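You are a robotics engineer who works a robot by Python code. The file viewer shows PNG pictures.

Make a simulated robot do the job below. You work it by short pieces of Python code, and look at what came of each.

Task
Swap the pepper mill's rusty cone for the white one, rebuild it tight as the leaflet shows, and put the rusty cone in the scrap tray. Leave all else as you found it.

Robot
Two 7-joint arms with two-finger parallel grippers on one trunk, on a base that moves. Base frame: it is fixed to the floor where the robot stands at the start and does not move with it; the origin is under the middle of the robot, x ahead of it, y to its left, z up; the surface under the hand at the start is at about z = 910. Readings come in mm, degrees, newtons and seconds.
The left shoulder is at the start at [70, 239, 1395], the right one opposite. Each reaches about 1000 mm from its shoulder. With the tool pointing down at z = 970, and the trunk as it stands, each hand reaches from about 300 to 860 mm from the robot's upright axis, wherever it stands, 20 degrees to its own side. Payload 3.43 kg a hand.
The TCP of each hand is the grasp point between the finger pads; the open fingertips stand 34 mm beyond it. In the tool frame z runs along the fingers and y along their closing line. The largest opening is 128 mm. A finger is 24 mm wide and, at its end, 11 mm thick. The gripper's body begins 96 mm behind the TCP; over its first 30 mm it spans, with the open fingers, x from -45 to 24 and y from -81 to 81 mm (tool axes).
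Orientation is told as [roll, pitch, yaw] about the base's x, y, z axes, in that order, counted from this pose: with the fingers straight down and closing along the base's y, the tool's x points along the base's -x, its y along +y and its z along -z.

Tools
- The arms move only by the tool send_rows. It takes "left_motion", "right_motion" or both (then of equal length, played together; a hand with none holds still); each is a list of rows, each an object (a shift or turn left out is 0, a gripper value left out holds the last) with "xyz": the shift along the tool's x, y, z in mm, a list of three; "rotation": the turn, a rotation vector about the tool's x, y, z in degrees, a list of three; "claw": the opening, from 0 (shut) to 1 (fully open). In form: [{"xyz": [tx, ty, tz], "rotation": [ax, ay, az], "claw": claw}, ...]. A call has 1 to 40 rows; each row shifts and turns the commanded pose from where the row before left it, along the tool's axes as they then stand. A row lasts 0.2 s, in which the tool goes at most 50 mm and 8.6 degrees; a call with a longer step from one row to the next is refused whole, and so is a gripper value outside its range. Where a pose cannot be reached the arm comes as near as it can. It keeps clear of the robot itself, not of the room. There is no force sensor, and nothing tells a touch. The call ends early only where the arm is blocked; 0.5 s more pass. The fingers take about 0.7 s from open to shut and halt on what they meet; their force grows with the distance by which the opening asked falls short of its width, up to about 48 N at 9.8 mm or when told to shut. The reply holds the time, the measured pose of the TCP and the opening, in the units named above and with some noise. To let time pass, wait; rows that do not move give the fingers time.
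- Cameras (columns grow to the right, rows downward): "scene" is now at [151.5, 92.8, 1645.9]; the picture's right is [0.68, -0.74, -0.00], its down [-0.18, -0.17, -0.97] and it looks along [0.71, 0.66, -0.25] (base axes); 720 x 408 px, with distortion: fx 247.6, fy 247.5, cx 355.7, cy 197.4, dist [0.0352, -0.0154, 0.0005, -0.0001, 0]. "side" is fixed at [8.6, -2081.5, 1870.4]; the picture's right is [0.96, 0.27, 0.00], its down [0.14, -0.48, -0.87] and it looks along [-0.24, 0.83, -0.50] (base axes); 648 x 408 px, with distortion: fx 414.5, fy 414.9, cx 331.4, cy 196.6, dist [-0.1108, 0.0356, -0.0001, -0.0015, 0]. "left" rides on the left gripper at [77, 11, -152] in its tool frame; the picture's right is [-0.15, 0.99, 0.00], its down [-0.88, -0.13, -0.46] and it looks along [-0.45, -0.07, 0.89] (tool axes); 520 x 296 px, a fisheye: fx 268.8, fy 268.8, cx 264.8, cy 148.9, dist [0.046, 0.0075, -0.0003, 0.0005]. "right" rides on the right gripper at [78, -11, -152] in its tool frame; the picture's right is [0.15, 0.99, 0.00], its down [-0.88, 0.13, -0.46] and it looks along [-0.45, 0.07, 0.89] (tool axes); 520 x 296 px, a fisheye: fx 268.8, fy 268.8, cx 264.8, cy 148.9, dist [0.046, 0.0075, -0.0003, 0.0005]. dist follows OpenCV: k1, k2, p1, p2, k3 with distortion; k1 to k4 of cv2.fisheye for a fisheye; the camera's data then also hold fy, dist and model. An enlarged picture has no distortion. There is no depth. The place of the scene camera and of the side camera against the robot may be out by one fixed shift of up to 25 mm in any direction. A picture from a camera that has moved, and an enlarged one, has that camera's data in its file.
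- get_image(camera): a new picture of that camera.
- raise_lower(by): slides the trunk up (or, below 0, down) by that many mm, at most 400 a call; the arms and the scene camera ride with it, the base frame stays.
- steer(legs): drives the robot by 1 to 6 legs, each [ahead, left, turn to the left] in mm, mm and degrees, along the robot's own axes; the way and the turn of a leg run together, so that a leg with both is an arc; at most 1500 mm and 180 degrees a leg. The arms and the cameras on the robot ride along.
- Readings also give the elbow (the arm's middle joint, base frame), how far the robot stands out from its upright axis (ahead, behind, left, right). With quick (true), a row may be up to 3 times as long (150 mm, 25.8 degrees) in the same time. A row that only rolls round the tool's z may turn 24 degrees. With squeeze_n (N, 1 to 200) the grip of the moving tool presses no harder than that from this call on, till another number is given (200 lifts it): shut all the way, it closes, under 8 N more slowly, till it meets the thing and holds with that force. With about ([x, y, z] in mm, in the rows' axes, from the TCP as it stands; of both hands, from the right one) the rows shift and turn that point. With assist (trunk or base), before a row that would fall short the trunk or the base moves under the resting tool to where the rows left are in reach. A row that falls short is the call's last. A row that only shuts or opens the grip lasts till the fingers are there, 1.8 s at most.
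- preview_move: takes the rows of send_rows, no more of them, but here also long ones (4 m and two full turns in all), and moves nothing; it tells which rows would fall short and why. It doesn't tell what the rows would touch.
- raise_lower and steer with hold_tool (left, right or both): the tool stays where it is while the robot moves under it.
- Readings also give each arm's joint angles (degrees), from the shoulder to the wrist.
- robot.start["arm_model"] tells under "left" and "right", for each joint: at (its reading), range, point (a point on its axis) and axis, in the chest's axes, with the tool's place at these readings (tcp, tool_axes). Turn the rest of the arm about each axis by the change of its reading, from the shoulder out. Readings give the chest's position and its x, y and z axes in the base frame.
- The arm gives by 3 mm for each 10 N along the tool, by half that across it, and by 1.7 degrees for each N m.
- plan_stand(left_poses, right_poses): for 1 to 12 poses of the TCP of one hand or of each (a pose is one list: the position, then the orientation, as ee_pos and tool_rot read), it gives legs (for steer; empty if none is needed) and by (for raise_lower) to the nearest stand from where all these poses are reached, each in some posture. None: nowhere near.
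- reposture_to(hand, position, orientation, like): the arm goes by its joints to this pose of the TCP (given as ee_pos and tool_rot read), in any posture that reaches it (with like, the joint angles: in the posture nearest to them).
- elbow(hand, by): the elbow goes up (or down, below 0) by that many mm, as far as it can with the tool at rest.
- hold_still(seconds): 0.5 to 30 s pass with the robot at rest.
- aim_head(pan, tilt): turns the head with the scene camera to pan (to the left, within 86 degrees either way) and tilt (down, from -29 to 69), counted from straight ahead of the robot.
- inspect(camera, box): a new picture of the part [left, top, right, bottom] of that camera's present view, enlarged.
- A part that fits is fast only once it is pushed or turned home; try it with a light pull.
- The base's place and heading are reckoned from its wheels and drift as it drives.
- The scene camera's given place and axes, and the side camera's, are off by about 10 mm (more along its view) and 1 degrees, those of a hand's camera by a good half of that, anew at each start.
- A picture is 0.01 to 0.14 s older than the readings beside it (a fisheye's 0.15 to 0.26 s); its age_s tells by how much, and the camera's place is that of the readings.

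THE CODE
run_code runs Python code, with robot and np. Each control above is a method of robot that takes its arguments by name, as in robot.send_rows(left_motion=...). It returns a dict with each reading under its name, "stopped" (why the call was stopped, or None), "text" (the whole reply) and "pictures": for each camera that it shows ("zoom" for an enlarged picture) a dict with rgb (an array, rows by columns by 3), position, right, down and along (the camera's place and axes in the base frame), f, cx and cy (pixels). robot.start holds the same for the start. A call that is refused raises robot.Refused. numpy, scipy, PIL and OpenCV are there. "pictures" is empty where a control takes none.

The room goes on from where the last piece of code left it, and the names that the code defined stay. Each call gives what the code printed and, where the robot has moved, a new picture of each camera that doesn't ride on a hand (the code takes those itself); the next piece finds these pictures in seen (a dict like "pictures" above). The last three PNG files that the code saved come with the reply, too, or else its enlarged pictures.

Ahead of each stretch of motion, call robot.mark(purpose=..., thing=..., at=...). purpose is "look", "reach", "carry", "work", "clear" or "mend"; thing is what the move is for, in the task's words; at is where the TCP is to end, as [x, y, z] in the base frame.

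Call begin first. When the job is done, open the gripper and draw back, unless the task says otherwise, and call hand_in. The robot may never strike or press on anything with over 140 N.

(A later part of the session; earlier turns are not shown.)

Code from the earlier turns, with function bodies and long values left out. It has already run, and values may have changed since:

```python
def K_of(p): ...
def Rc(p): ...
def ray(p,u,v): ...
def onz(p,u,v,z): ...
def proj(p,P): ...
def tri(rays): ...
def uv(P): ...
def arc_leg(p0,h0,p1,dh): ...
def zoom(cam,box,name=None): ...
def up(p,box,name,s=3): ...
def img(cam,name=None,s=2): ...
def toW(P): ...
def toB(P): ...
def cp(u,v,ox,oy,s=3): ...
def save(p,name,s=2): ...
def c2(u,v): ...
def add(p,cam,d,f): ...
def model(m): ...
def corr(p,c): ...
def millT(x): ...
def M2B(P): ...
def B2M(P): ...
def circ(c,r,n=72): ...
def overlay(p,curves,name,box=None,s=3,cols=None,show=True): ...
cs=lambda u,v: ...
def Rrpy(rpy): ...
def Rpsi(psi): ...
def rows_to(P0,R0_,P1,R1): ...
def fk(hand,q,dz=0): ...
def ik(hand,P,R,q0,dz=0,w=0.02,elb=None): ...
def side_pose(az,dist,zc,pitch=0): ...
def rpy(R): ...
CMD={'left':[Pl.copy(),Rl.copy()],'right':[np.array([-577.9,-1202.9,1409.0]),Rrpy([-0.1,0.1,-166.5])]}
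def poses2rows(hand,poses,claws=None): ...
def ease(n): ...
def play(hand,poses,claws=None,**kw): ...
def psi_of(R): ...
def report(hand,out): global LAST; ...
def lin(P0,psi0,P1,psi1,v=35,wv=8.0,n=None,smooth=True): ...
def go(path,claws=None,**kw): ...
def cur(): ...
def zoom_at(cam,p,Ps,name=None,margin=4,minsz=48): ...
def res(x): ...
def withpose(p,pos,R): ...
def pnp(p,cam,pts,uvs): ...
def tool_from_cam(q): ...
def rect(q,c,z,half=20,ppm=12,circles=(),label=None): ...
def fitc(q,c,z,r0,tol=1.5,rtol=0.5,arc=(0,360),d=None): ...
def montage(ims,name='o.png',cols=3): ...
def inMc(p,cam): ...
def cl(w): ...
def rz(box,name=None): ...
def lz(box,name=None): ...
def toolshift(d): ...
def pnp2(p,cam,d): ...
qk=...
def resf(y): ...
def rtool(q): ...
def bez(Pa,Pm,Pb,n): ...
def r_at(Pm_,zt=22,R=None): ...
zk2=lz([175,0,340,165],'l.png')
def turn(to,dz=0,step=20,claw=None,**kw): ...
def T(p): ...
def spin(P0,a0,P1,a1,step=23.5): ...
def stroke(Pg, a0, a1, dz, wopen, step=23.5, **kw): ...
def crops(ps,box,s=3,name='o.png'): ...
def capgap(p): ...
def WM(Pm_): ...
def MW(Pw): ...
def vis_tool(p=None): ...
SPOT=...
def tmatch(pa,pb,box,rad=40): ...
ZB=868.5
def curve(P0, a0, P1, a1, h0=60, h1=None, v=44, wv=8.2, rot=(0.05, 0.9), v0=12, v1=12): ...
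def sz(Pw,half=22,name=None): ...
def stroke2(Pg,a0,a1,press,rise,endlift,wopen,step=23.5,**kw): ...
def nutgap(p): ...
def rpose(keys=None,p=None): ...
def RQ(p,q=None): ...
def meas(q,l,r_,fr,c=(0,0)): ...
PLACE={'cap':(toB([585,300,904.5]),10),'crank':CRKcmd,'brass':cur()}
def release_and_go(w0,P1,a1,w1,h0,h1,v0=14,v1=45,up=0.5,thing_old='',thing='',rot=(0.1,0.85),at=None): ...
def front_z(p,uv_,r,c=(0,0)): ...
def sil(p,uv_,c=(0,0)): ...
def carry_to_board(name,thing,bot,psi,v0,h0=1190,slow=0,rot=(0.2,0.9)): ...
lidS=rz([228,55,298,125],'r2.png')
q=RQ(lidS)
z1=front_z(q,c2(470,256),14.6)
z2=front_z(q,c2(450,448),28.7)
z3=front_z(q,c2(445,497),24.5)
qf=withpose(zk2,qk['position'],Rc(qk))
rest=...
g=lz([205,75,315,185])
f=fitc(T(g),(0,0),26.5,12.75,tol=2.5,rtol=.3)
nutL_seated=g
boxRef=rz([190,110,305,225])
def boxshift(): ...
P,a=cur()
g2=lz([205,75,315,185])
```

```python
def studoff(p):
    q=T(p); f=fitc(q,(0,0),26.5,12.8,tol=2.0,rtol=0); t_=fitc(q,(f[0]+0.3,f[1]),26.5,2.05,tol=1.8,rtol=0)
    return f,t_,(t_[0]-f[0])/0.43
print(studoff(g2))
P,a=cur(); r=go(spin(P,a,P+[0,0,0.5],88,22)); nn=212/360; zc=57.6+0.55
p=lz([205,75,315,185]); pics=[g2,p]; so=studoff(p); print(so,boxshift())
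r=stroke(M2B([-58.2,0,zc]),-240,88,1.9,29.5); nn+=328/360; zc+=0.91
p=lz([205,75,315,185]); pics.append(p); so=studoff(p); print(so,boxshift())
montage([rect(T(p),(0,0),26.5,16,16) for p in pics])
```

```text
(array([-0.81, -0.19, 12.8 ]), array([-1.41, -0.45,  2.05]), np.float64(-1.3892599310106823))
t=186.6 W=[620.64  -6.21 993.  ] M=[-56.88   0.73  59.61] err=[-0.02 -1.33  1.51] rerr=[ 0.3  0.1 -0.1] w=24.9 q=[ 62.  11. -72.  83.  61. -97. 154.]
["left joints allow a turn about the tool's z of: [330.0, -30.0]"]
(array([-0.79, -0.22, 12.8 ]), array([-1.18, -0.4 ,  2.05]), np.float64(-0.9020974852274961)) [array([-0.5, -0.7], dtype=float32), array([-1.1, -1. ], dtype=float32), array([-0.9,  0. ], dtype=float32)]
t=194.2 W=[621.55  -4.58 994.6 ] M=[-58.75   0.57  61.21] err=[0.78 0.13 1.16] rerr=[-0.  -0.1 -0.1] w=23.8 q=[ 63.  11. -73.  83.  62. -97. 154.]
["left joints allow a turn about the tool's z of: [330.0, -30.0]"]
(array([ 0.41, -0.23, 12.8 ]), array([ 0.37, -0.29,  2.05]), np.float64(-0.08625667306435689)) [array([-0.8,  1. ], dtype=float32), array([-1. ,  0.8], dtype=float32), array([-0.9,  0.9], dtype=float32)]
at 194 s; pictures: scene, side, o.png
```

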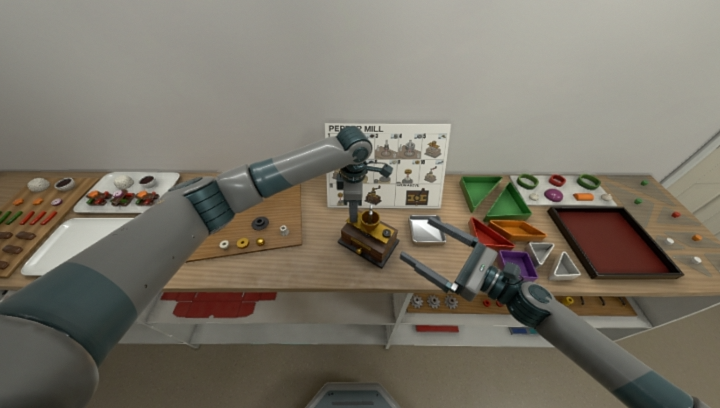

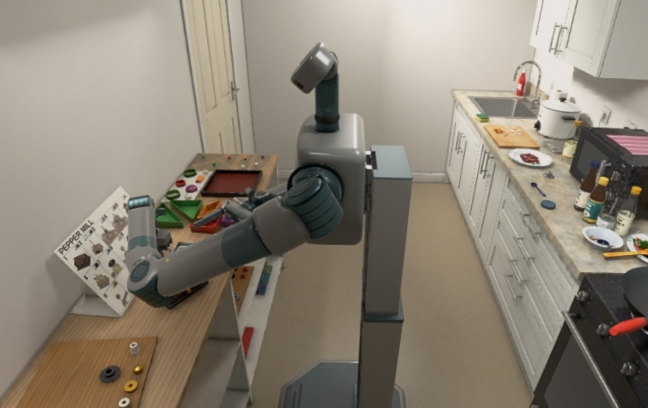

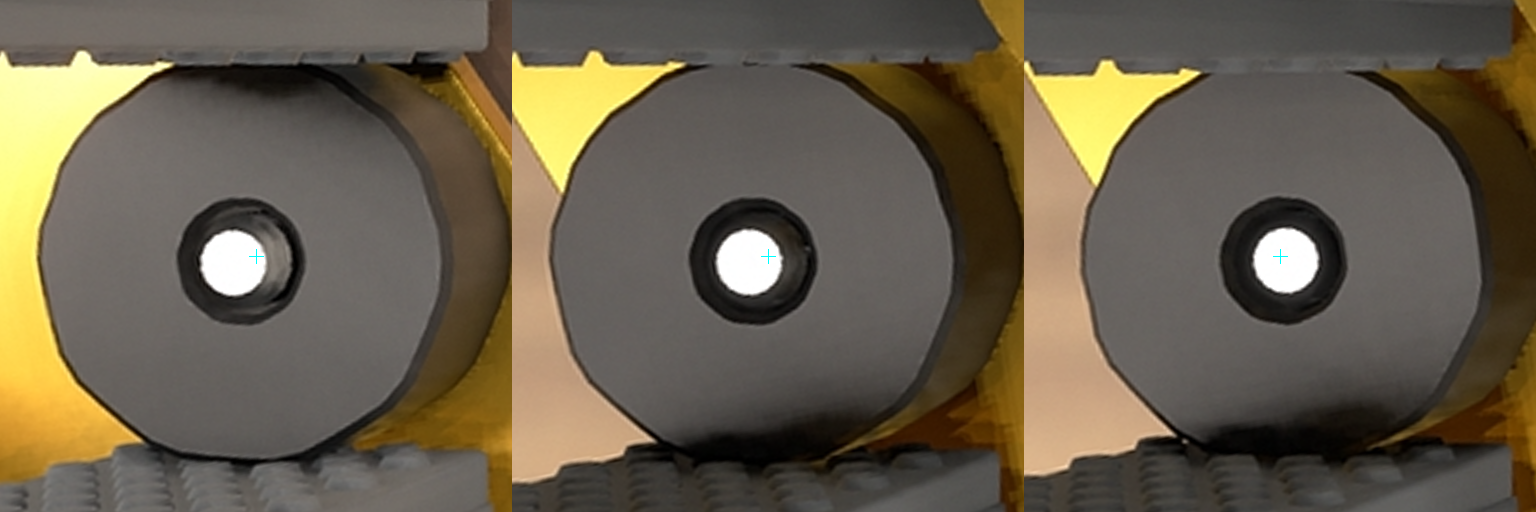

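```python
s0=so[2]; pics=[pics[-1]]
def studoff(p,guess=0.3):
    q=T(p); f=fitc(q,(0,0),26.5,12.8,tol=2.0,rtol=0); t_=fitc(q,(f[0]+guess,f[1]),26.5,2.05,tol=1.5,rtol=0,arc=(80,280))
    return f,t_,round((t_[0]-f[0])/0.43,2)
for i in range(3):
    r=stroke(M2B([-58.2,0,zc]),-240,88,2.3,29.5); nn+=328/360; zc+=0.91
    p=lz([205,75,315,185]); pics.append(p); so=studoff(p,(s0+1.3)*0.43); print(so,round(so[2]-s0,2),nn,boxshift())
    if not 0.5<so[2]-s0<1.35 or r['stopped']: break
    s0=so[2]
montage([rect(T(p),(0,0),26.5,16,12) for p in pics],cols=4)
```

```text
t=201.8 W=[621.65  -4.6  994.1 ] M=[-58.78   0.66  60.71] err=[ 0.87  0.11 -0.65] rerr=[-0.1 -0.   0.1] w=23.3 q=[ 63.  11. -74.  83.  62. -96. 154.]
["left joints allow a turn about the tool's z of: [330.0, -30.0]"]
(array([-0.69, -0.43, 12.8 ]), array([ 0.01, -0.29,  2.05]), np.float64(1.62)) 1.71 2.411111111111111 [array([-1.7, -0.6], dtype=float32), array([-1.7, -0.7], dtype=float32), array([-1.2, -0.2], dtype=float32)]
at 202 s; pictures: scene, side, o.png
```

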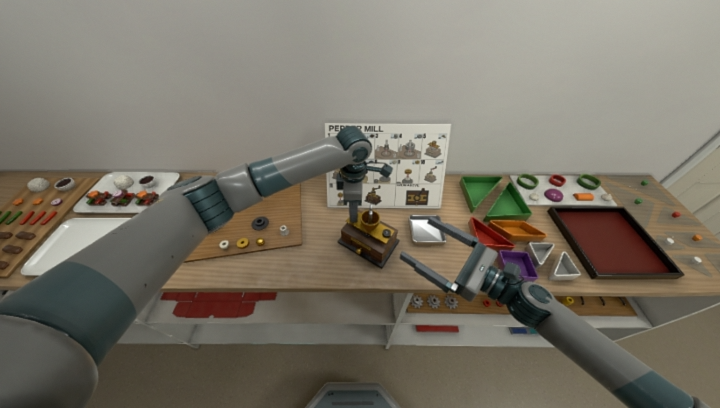

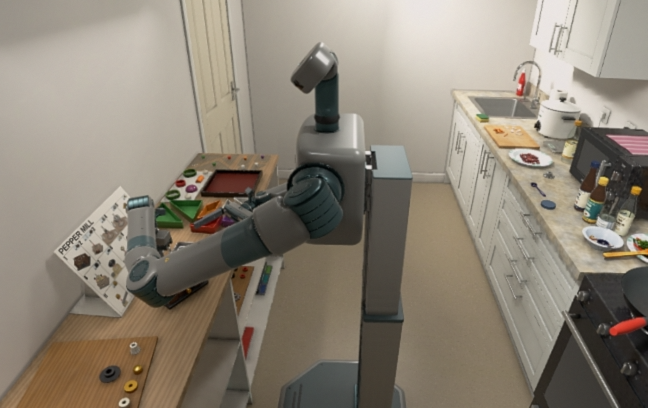

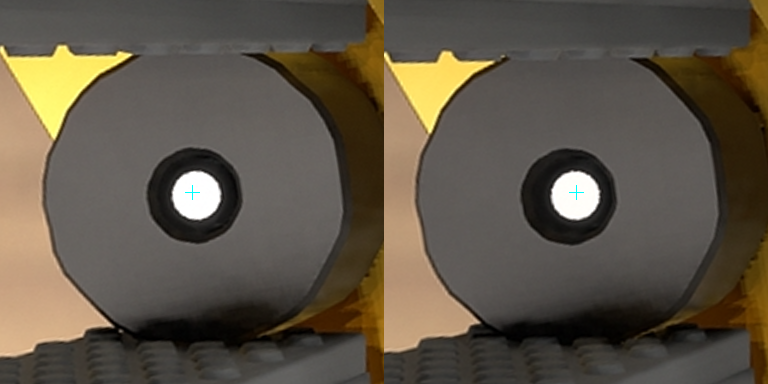

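```python
def studoff(p,guess=0.3):
    q=T(p); f=fitc(q,(0,0),26.5,3.95,tol=2.0,rtol=0,d=0.2); t_=fitc(q,(f[0]+guess,f[1]),26.5,2.05,tol=0.9,rtol=0,arc=(80,280))
    return f,t_,round((t_[0]-f[0])/0.43,2)
for p,g_ in zip([nutL_seated,g2]+pics,[-.5,-.5,0,.4]): print(studoff(p,g_))
s0=studoff(pics[-1],.4)[2]; pics=[pics[-1]]
for i in range(2):
    r=stroke(M2B([-58.2,0,zc]),-240,88,2.3,29.5); nn+=328/360; zc+=0.91
    p=lz([205,75,315,185]); pics.append(p); so=studoff(p,(s0+1.5)*0.43); print(so,round(so[2]-s0,2),nn,boxshift())
    if not 0.5<so[2]-s0<1.4 or r['stopped']: break
    s0=so[2]
montage([rect(T(p),(0,0),26.5,16,12) for p in pics],cols=4)
```

```text
(array([-0.08, -0.19,  3.95]), array([-0.52, -0.31,  2.05]), np.float64(-1.02))
(array([-0.96, -0.34,  3.95]), array([-1.38, -0.45,  2.05]), np.float64(-0.98))
(array([ 0.21, -0.29,  3.95]), array([ 0.41, -0.29,  2.05]), np.float64(0.45))
(array([-0.61, -0.4 ,  3.95]), array([ 0.  , -0.29,  2.05]), np.float64(1.43))
t=209.5 W=[620.94  -4.12 995.6 ] M=[-58.78  -0.19  62.21] err=[ 0.17  0.59 -0.06] rerr=[ 0.2 -0.  -0.1] w=24.2 q=[ 63.  11. -74.  83.  62. -96. 155.]
["left joints allow a turn about the tool's z of: [330.0, -30.0]"]
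(array([-0.65, -0.36,  3.95]), array([ 0.38, -0.18,  2.05]), np.float64(2.39)) 0.96 3.322222222222222 [array([-1. , -1.4], dtype=float32), array([-1.6, -1.6], dtype=float32), array([-1. , -0.2], dtype=float32)]
t=216.9 W=[ 620.69   -2.62 1000.  ] M=[-59.89  -1.24  66.61] err=[-0.09  2.09  3.43] rerr=[-0.  -0.1 -0.1] w=24.5 q=[ 65.  11. -75.  83.  64. -96. 155.]
["left joints allow a turn about the tool's z of: [330.0, -30.0]"]
(array([-0.05, -0.31,  3.95]), array([2.5 , 0.1 , 2.05]), np.float64(5.93)) 3.54 4.233333333333333 [array([ 0.1, -1. ], dtype=float32), array([-0.3, -1. ], dtype=float32), array([-0.1, -0.3], dtype=float32)]
at 217 s; pictures: scene, side, o.png
```

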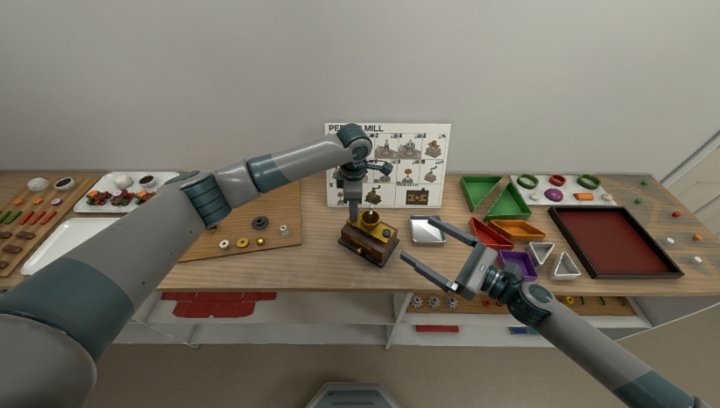

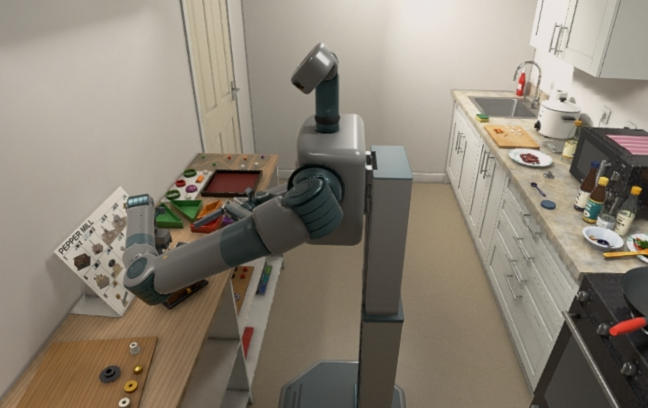

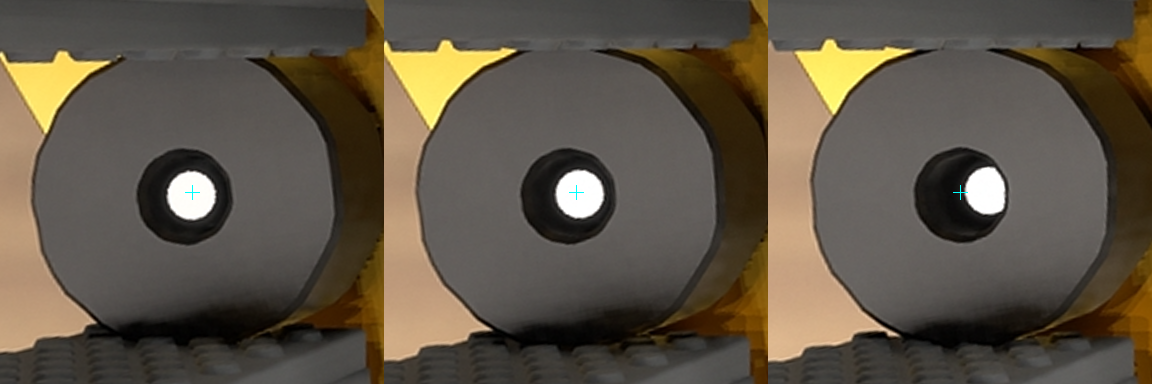

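```python
def carry2(name,thing,bot,psi,v0,h0,h1,slow=0,rot=(0.2,0.9),v1=14):
    Pb=toB([*SPOT[name],ZB+bot]); robot.mark(purpose="carry",thing=thing,at=list(map(float,Pb)))
    P,a=cur(); pre=lin(P,a,P+[0,0,slow],a,v=9,smooth=False) if slow else []
    path=pre+curve(P+[0,0,slow],a,Pb,psi,h0=h0,h1=h1,v0=v0,v1=v1,rot=rot)
    r=go(path); PLACE[name]=cur(); return r
r=carry2('nutL',"pepper mill's left thumb nut",36.3,10,v0=14,h0=1080,h1=1020,slow=8)
g=lz([205,75,315,185]); print('in hand',fitc(T(g),(0,0),26.5,3.95,tol=2.0,rtol=0,d=0.2))
path=curve(*cur(),M2B([58,0,57.6]),-124,h0=1150,h1=1260,v0=18,v1=112); print([tuple(int(v) for v in np.round(B2M(p))) for p,a in path[-14:]])
```

```text
t=222.5 W=[564.81 465.13 908.1 ] M=[-416.68 -308.84  -25.29] err=[-0.19  0.13  3.3 ] rerr=[ 0.  -0.2  0.1] w=24.5 q=[ 55.  60. -78.  89.  72. -71.  40.]
["left joints allow a turn about the tool's z of: [210.0, -130.0]"]
in hand [ 0.12 -0.28  3.95]
[(-136, -126, 235), (-101, -103, 241), (-66, -81, 243), (-33, -59, 242), (-1, -38, 236), (28, -19, 223), (50, -5, 201), (58, 0, 172), (58, 0, 143), (58, 0, 118), (58, 0, 96), (58, 0, 78), (58, 0, 66), (58, 0, 58)]
at 222 s; pictures: scene, side, 255_zoom.png
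```

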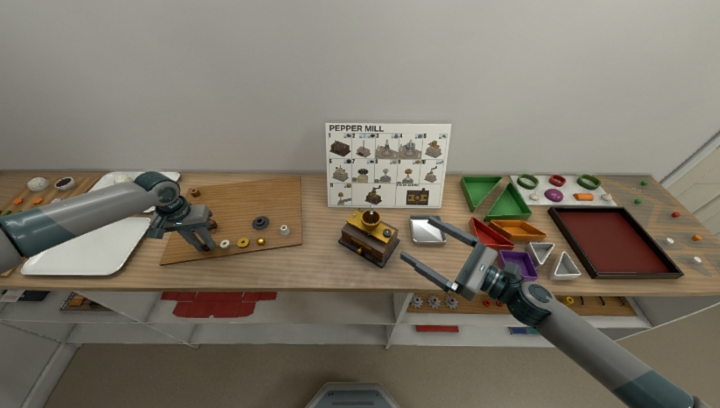

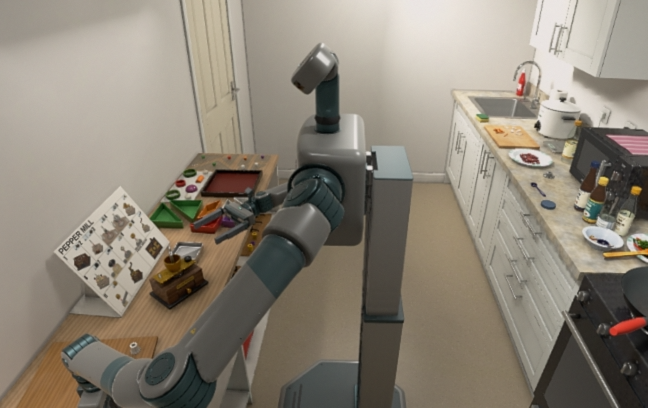

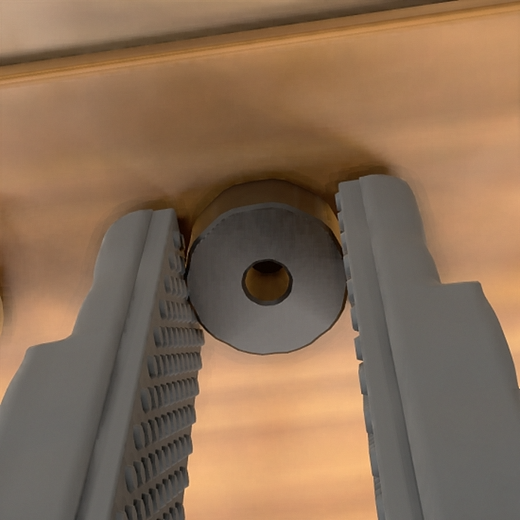

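```python
rest=release_and_go(36,M2B([58,0,57.4]),-124,36,1130,1190,v0=18,v1=100,up=1.5,thing_old="pepper mill's left thumb nut",thing="pepper mill's right thumb nut",rot=(0.08,0.75))
print('at rest',fitc(T(rest),(0,0),26.5,3.95,tol=2.0,rtol=0,d=0.2))
g=lz([205,75,315,185]); nutR_seated=g; so=studoff(g,-.5); print(so); a=rz([215,90,315,190]); nutR_side=a
montage([rest['rgb'],g['rgb'],a['rgb']])
```

```text
t=223.1 W=[564.79 464.62 909.7 ] M=[-416.24 -308.57  -23.69] err=[-0.21 -0.38  3.4 ] rerr=[ 0.  -0.1  0.1] w=35.4 q=[ 55.  60. -78.  89.  73. -72.  40.]
["left joints allow a turn about the tool's z of: [210.0, -130.0]"]
t=231.5 W=[ 554.81 -100.58  993.1 ] M=[58.16 -1.18 59.71] err=[-1.07  0.52  2.31] rerr=[ 0.   0.1 -0.2] w=35.4 q=[ 71.   3. -90.  85.  71. -87. -42.]
["left joints allow a turn about the tool's z of: [130.0, -230.0]"]
at rest [0.76 0.62 3.95]
(array([0.27, 0.12, 3.95]), array([-0.19,  0.01,  2.05]), np.float64(-1.08))
at 231 s; pictures: scene, side, o.png
```

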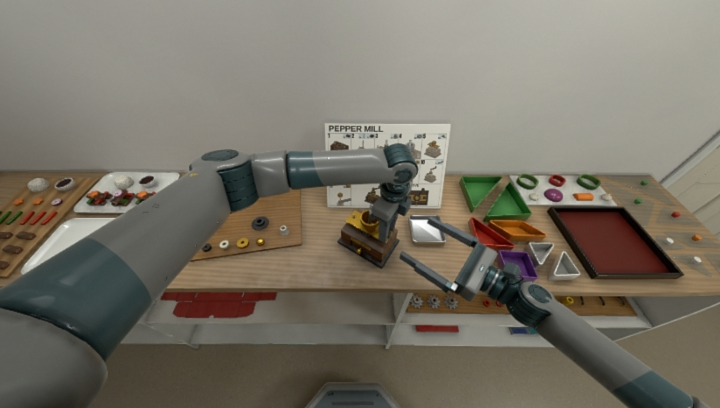

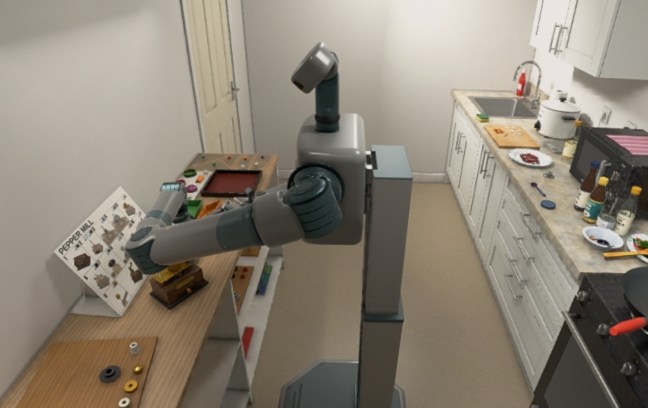

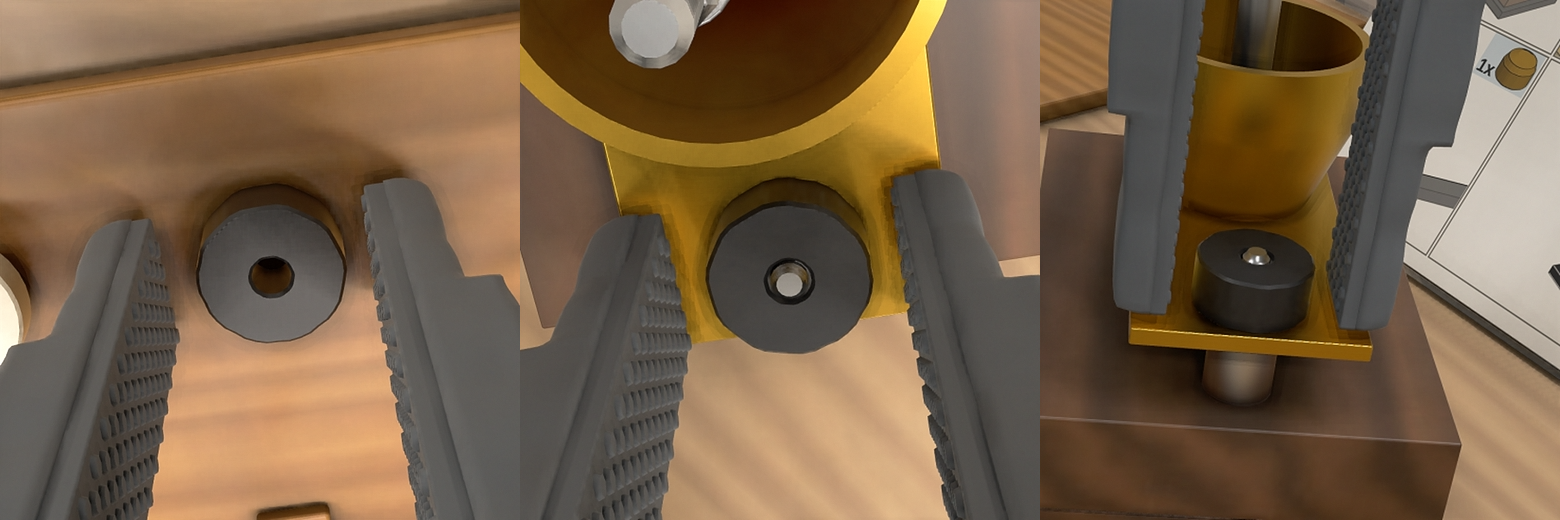

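```python
P,a=cur(); robot.mark(purpose="work",thing="pepper mill's right thumb nut",at=list(map(float,P)))
r=go([(P,a)]+spin(P,a,P,a+27,9)+spin(P,a+27,P+[0,0,.5],84,23),[0]+[None]*11); nn=208/360; zc=57.4+0.55
p=lz([205,75,315,185]); pics=[p]; so=studoff(p,-.2); s0=so[2]; print(so,boxshift())
for i in range(4):
    if not -0.9<s0: break
    r=stroke(M2B([58.2,0,zc]),-246,84,2.3 if i>=2 else 1.2,29.5); nn+=330/360; zc+=0.92
    p=lz([205,75,315,185]); pics.append(p); so=studoff(p,(s0+(1.0 if i<3 else 2.5))*0.43); print(so,round(so[2]-s0,2),nn,boxshift())
    if not 0.5<so[2]-s0<1.4 or r['stopped']: break
    s0=so[2]
montage([rect(T(p),(0,0),26.5,15,10) for p in pics],cols=5)
```

```text
t=234.7 W=[ 555.32 -100.6   993.6 ] M=[57.89 -0.74 60.21] err=[-0.56  0.5   2.31] rerr=[ 0.1  0.2 -0.1] w=24.7 q=[  51.   -3.  -61.   85.   45. -110.  153.]
["left joints allow a turn about the tool's z of: [340.0, -20.0]"]
(array([-0.56, -0.28,  3.95]), array([-0.81, -0.34,  2.05]), np.float64(-0.6)) [array([-0.8, -1. ], dtype=float32), array([-1.2, -1. ], dtype=float32), array([-0. ,  0.4], dtype=float32)]
t=242.7 W=[ 555.75 -100.5   996.3 ] M=[57.57 -0.44 62.91] err=[-0.01  0.77  3.76] rerr=[-0.1 -0.2  0.1] w=23.5 q=[  58.    0.  -71.   85.   55. -103.  159.]
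["left joints allow a turn about the tool's z of: [340.0, -20.0]"]
(array([-0.2 , -0.31,  3.95]), array([-0.03, -0.28,  2.05]), np.float64(0.4)) 1.0 1.4944444444444445 [array([-0.3, -1. ], dtype=float32), array([-0.9, -0.7], dtype=float32), array([0.1, 0.4], dtype=float32)]
t=250.7 W=[ 557.07 -101.02  997.6 ] M=[57.27  0.94 64.21] err=[1.3  0.25 4.14] rerr=[-0.1  0.1 -0.2] w=23.6 q=[  59.    1.  -72.   85.   56. -102.  159.]
["left joints allow a turn about the tool's z of: [340.0, -20.0]"]
(array([ 0.03, -0.22,  3.95]), array([ 0.59, -0.14,  2.05]), np.float64(1.3)) 0.9 2.411111111111111 [array([-0.7,  0.1], dtype=float32), array([-1.1,  0.1], dtype=float32), array([-0.2,  0.7], dtype=float32)]
t=258.7 W=[ 555.51 -101.06  998.1 ] M=[58.16 -0.32 64.71] err=[-0.25  0.21  2.62] rerr=[ 0.  -0.1  0. ] w=24.4 q=[  60.    1.  -73.   85.   57. -102.  160.]
["left joints allow a turn about the tool's z of: [340.0, -20.0]"]
(array([-0.17, -0.22,  3.95]), array([ 0.82, -0.04,  2.05]), np.float64(2.31)) 1.01 3.3277777777777775 [array([-1.1, -1.3], dtype=float32), array([-1.3, -1.3], dtype=float32), array([-0.7,  0.2], dtype=float32)]
t=266.7 W=[ 555.82 -100.21 1001.9 ] M=[57.29 -0.54 68.51] err=[0.06 1.06 5.5 ] rerr=[ 0.1 -0.2  0. ] w=23.3 q=[  60.    1.  -74.   85.   58. -101.  161.]
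["left joints allow a turn about the tool's z of: [340.0, -20.0]"]
(array([ 0.96, -0.19,  3.95]), array([2.83, 0.2 , 2.05]), np.float64(4.36)) 2.05 4.2444444444444445 [array([ 0.1, -0.4], dtype=float32), array([-0.1, -0.3], dtype=float32), array([0.2, 0.6], dtype=float32)]
at 267 s; pictures: scene, side, o.png
```

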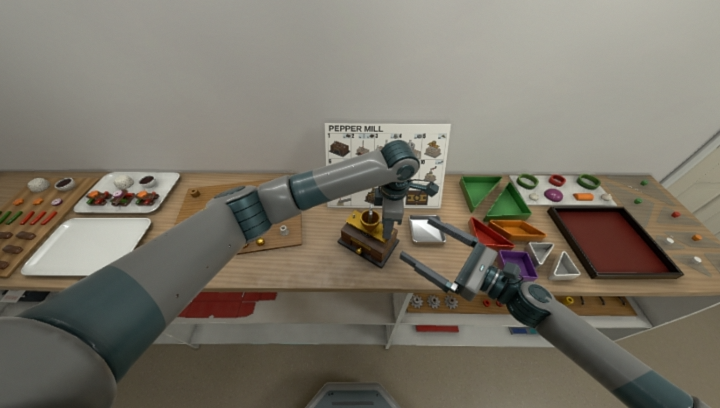

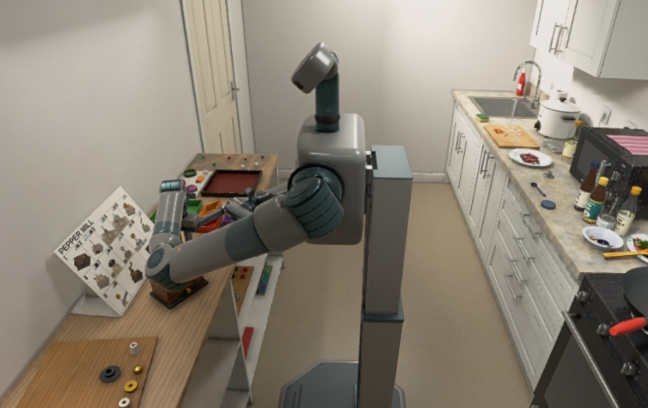

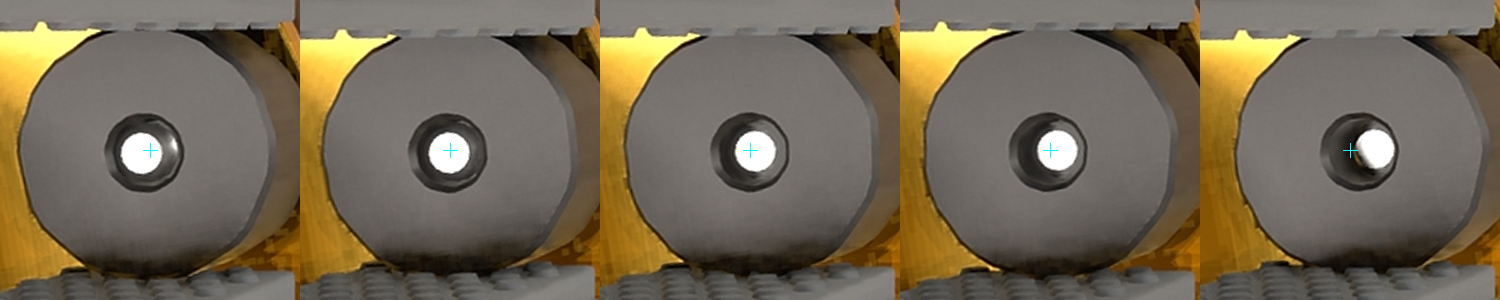

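```python
robot.mark(purpose="carry",thing="pepper mill's right thumb nut",at=list(map(float,toB([*SPOT['nutR'],905]))))
P,a=cur(); r=go(lin(P,a,P+[0,0,10],a,n=2,smooth=False)+lin(P+[0,0,10],a,P+[0,0,105],a-15,n=4))
pl=img('left'); print('cam-derived',vis_tool(pl)[0],'cmd',B2M(CMD['left'][0]))
zq=lz([180,10,400,230],'l.png')
```

```text
t=268.5 W=[ 555.81 -101.95 1107.  ] M=[ 58.74   0.42 173.61] err=[ 0.05 -0.69  5.6 ] rerr=[-0.3 -0.1 -0. ] w=23.3 q=[  74.    2.  -76.   90.   73. -103.  153.]
["left joints allow a turn about the tool's z of: [320.0, -20.0]"]
cam-derived [ 58.11  -0.29 171.83] cmd [ 58.2    0.   168.01]
at 269 s; pictures: scene, side, l.png
```

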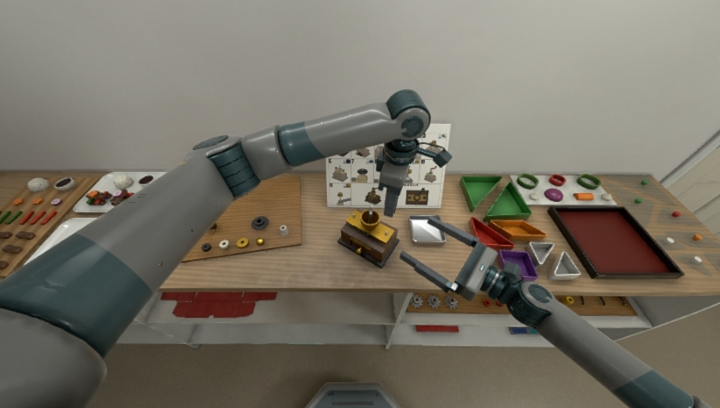

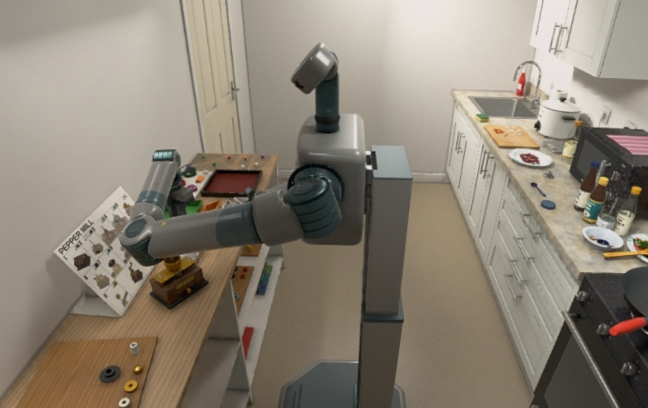

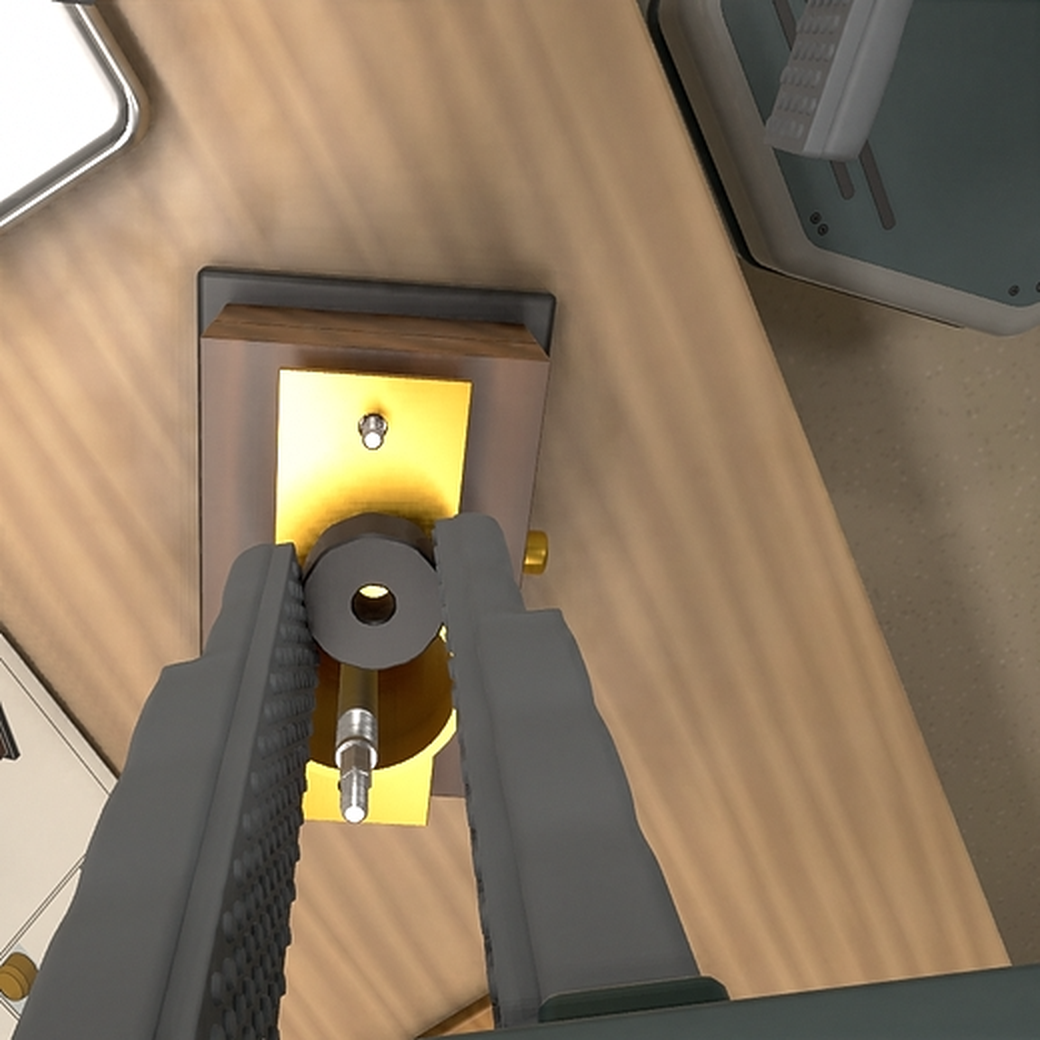

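```python
q,e=pnp2(zq,'left',dict(boxBR=(202,335),boxFR=(548,361),plBR=(280,368),plFR=(472,381),studR=(373,438),plFL=(427,825))); print(e,tool_from_cam(q)[0],rpy(tool_from_cam(q)[1]))
CMD['left'][0]=CMD['left'][0]+[0,0,3.5]
r=carry2('nutR',"pepper mill's right thumb nut",37.5,10,v0=3,h0=1135,h1=1100,rot=(0.05,0.9))
g=lz([205,75,315,185]); print('in hand',fitc(T(g),(0,0),26.5,3.95,tol=2.0,rtol=0,d=0.2)); print(WM(vis_tool()[0]))
```

```text
0.34045206128584793 [ 56.53  -0.2  172.99] [   0.24    0.21 -167.05]
t=274.3 W=[558.83 521.21 908.6 ] M=[-459.85 -345.12  -24.79] err=[-1.17  1.21  2.6 ] rerr=[-0.1  0.  -0.3] w=23.0 q=[ 54.  63. -78.  84.  76. -69.  33.]
["left joints allow a turn about the tool's z of: [200.0, -140.0]"]
in hand [ 0.93 -0.14  3.95]
[559.98 521.09 908.7 ]
at 274 s; pictures: scene, side, 284_zoom.png
```

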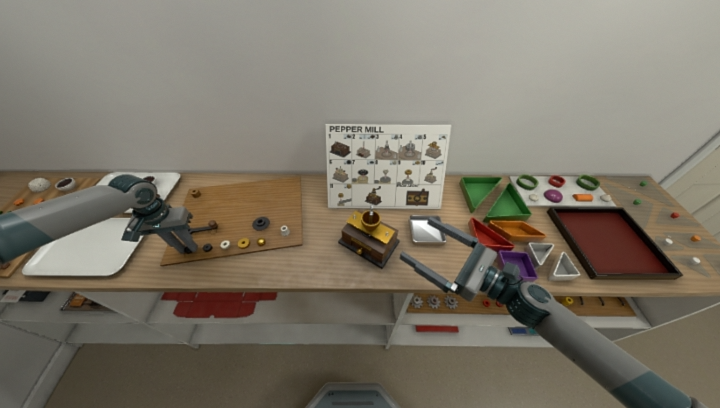

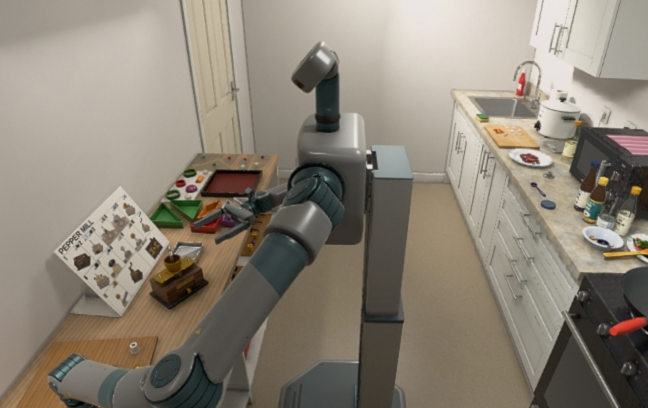

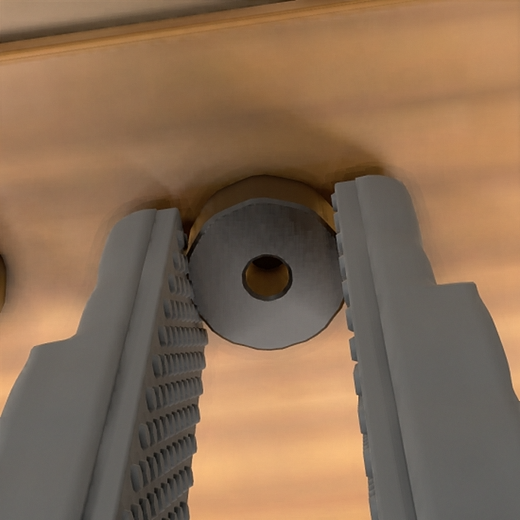

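```python
def sync(g=0.8,out=None,axes=(1,1,1)):
    out=out or LAST; e=np.array(out['left_ee_pos'])-CMD['left'][0]; CMD['left'][0]=CMD['left'][0]+g*e*np.array(axes)
CMD['left'][0]=CMD['left'][0]+[0,0,1.3]; PLACE['nutR']=cur()
rest=release_and_go(36,M2B([0,0,83.5]),56,70,1130,1200,v0=18,v1=80,up=0,thing_old="pepper mill's right thumb nut",thing="pepper mill's hopper",rot=(0.08,0.75))
print('at rest',fitc(T(rest),(0,0),26.5,3.95,tol=2.0,rtol=0,d=0.2))
g=lz([170,0,360,190]); f=fitc(T(g),(0,0),19.5,28.8,tol=2.5,rtol=.4); print(f); a=rz([205,55,325,175]); hopSeat=g; hopSeatS=a
montage([rest['rgb'],g['rgb'],a['rgb']])
```

```text
t=274.9 W=[559.53 520.73 908.  ] M=[-459.85 -344.27  -25.39] err=[-0.47  0.73  0.7 ] rerr=[-0.1  0.  -0.2] w=36.0 q=[ 54.  63. -78.  84.  76. -69.  33.]
["left joints allow a turn about the tool's z of: [200.0, -140.0]"]
t=281.4 W=[ 587.86  -51.58 1018.3 ] M=[-0.94 -1.13 84.91] err=[-0.41  1.42  1.41] rerr=[0.1 0.1 0.3] w=70.3 q=[ 72.   8. -86.  86.  72. -90. 133.]
["left joints allow a turn about the tool's z of: [300.0, -40.0]"]
at rest [0.77 0.37 3.95]
[-0.75  0.19 28.95]
at 281 s; pictures: scene, side, o.png
```

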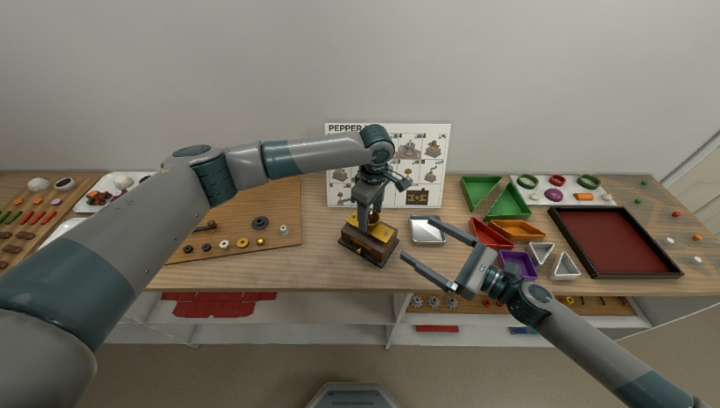

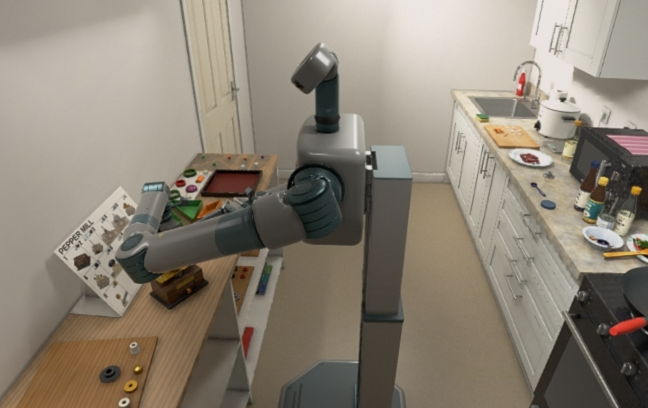

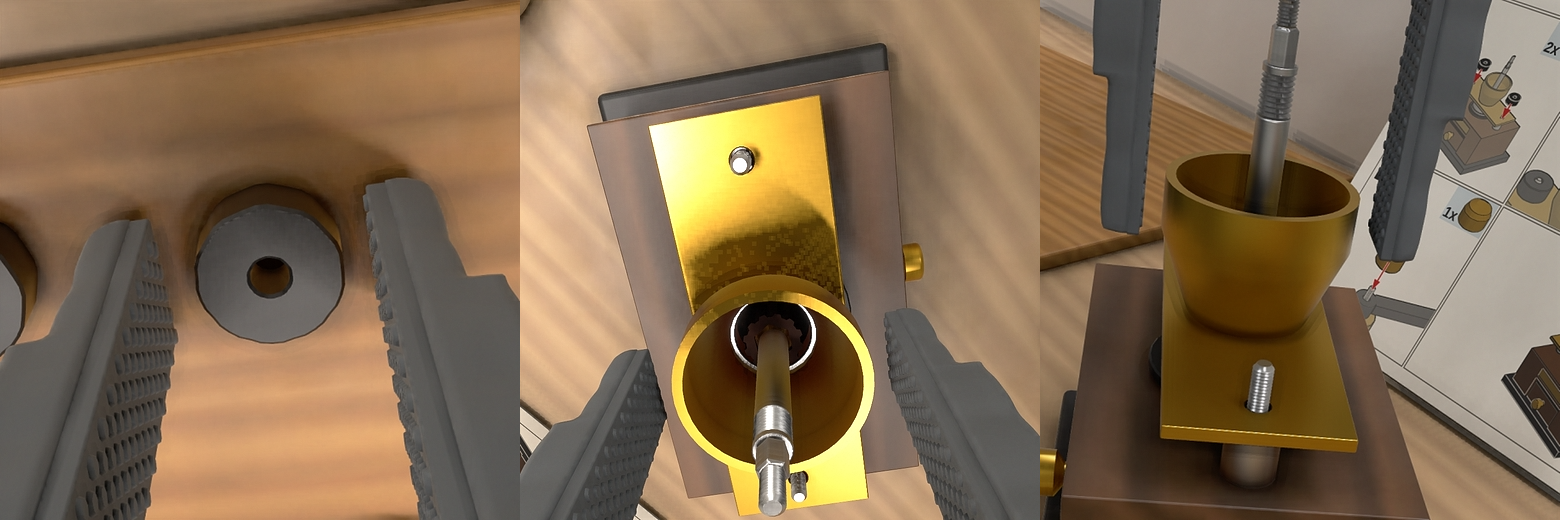

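```python
SPOT['hopper']=(715,425)
P,a=cur(); Pg=toolshift([-0.9,0.3,2.0])
robot.mark(purpose="carry",thing="pepper mill's hopper",at=list(map(float,toB([*SPOT['hopper'],932]))))
r=go([(Pg,a),(Pg,a)]+[(Pg+[0,0,z],a) for z in (3,8,15,24,36)],[None,0]+[None]*5)
g=lz([170,0,360,190]); f=fitc(T(g),(0,0),18.5,28.8,tol=2.5,rtol=.4); print(f); a=rz([205,55,325,175],'r2.png'); hopH=g; hopS=a
save(g,'l.png')
```

```text
t=283.4 W=[ 589.08  -49.92 1052.1 ] M=[ -3.    -1.04 118.71] err=[0.56 2.16 1.21] rerr=[0.1 0.1 0.2] w=57.2 q=[ 75.   8. -84.  88.  74. -92. 134.]
["left joints allow a turn about the tool's z of: [300.0, -40.0]"]
[ 0.91 -0.17 28.77]
at 283 s; pictures: scene, side, r2.png, l.png
```

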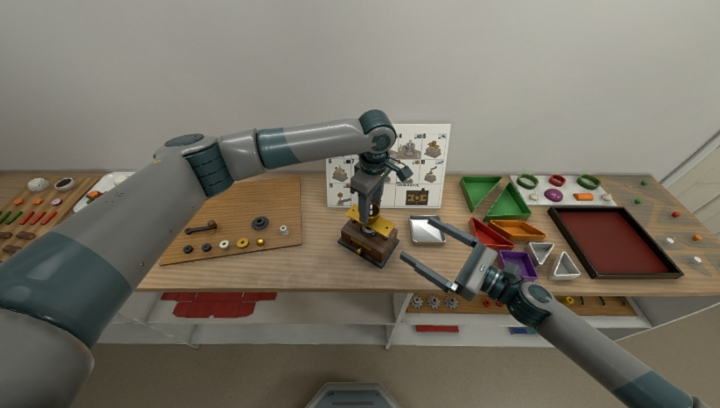

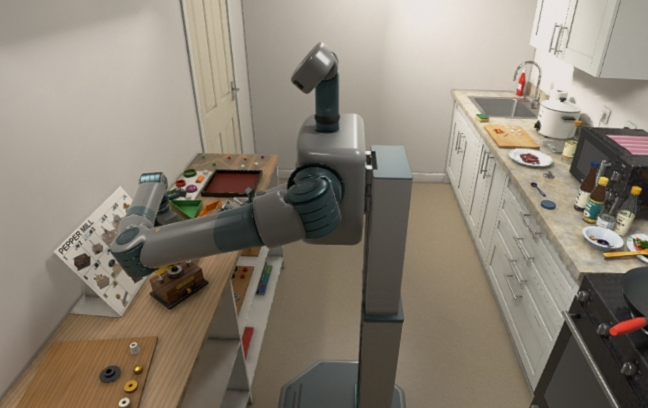

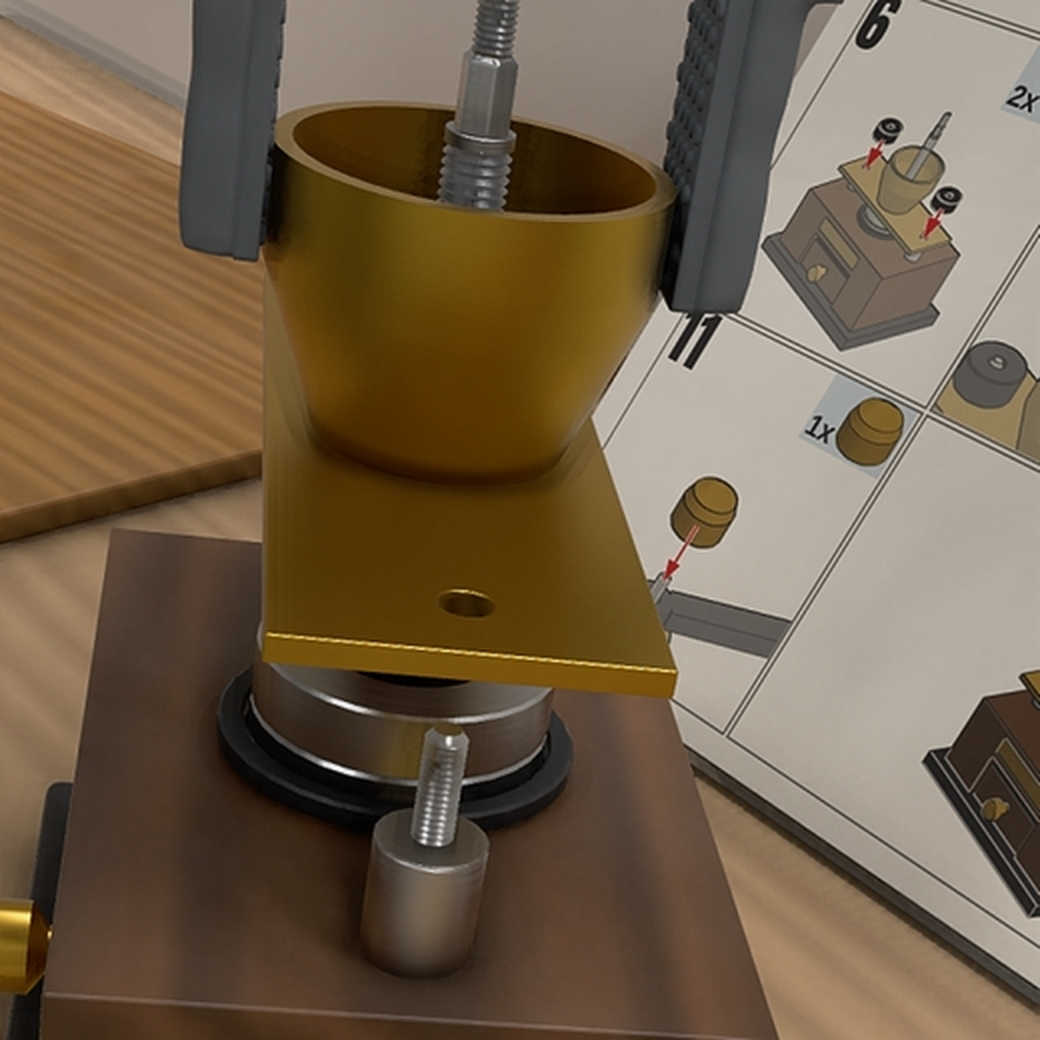

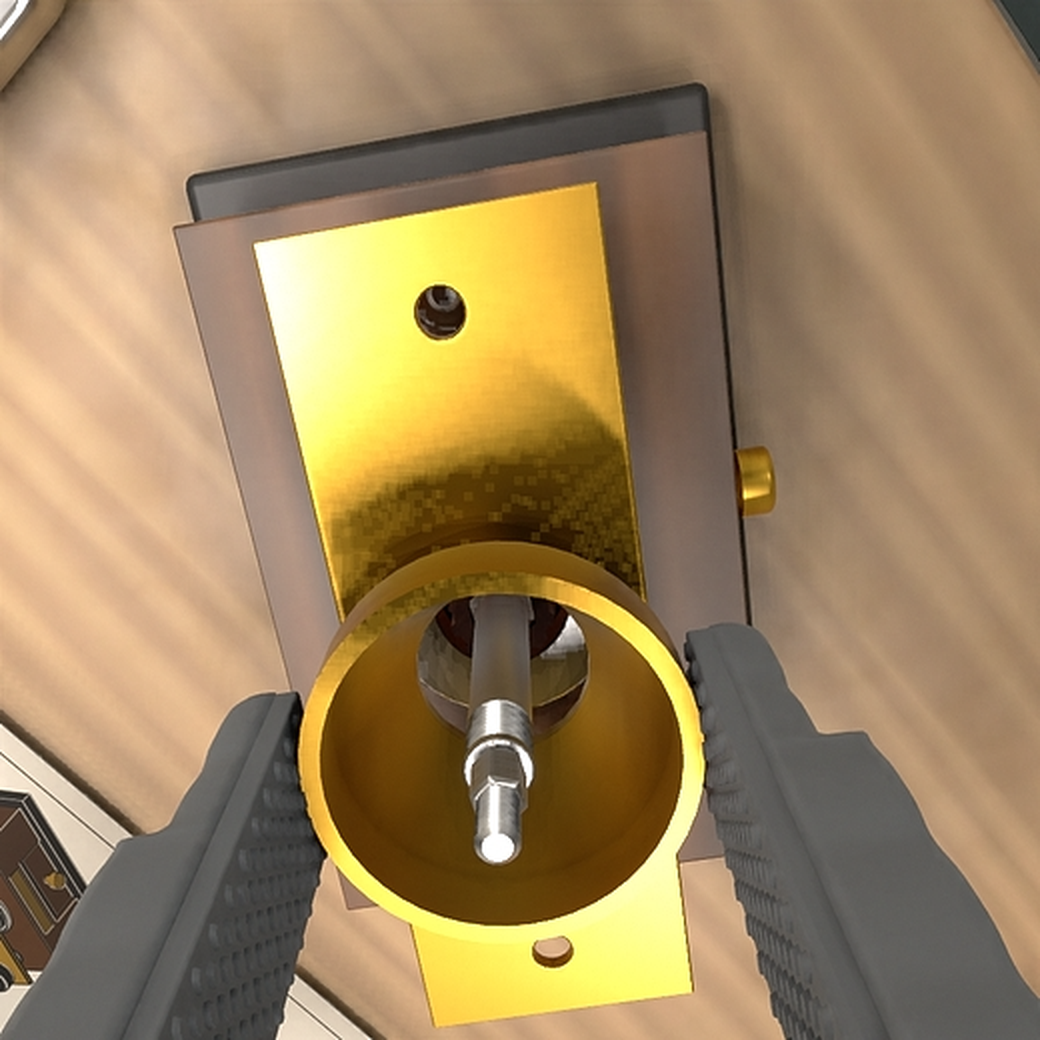

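```python
sync(axes=(0,0,1))
r=carry2('hopper',"pepper mill's hopper",64.6,90,v0=80,h0=1220,h1=1130,rot=(0.25,0.85),v1=45)
g=lz([170,0,360,190]); f=fitc(T(g),(0,0),18.5,28.8,tol=2.5,rtol=.4); print(f); save(g,'l.png',1)
zRing=rz([205,95,305,195],'r2.png')
```

```text
t=288.7 W=[714.17 425.91 934.7 ] M=[-467.57 -163.04    1.31] err=[-0.83  0.91  1.6 ] rerr=[-0.  -0.1 -0.1] w=57.2 q=[ 66.  40. -78.  58.  76. -77. 108.]
["left joints allow a turn about the tool's z of: [280.0, -60.0]"]
[ 0.92 -0.19 28.75]
at 289 s; pictures: scene, side, l.png, r2.png
```

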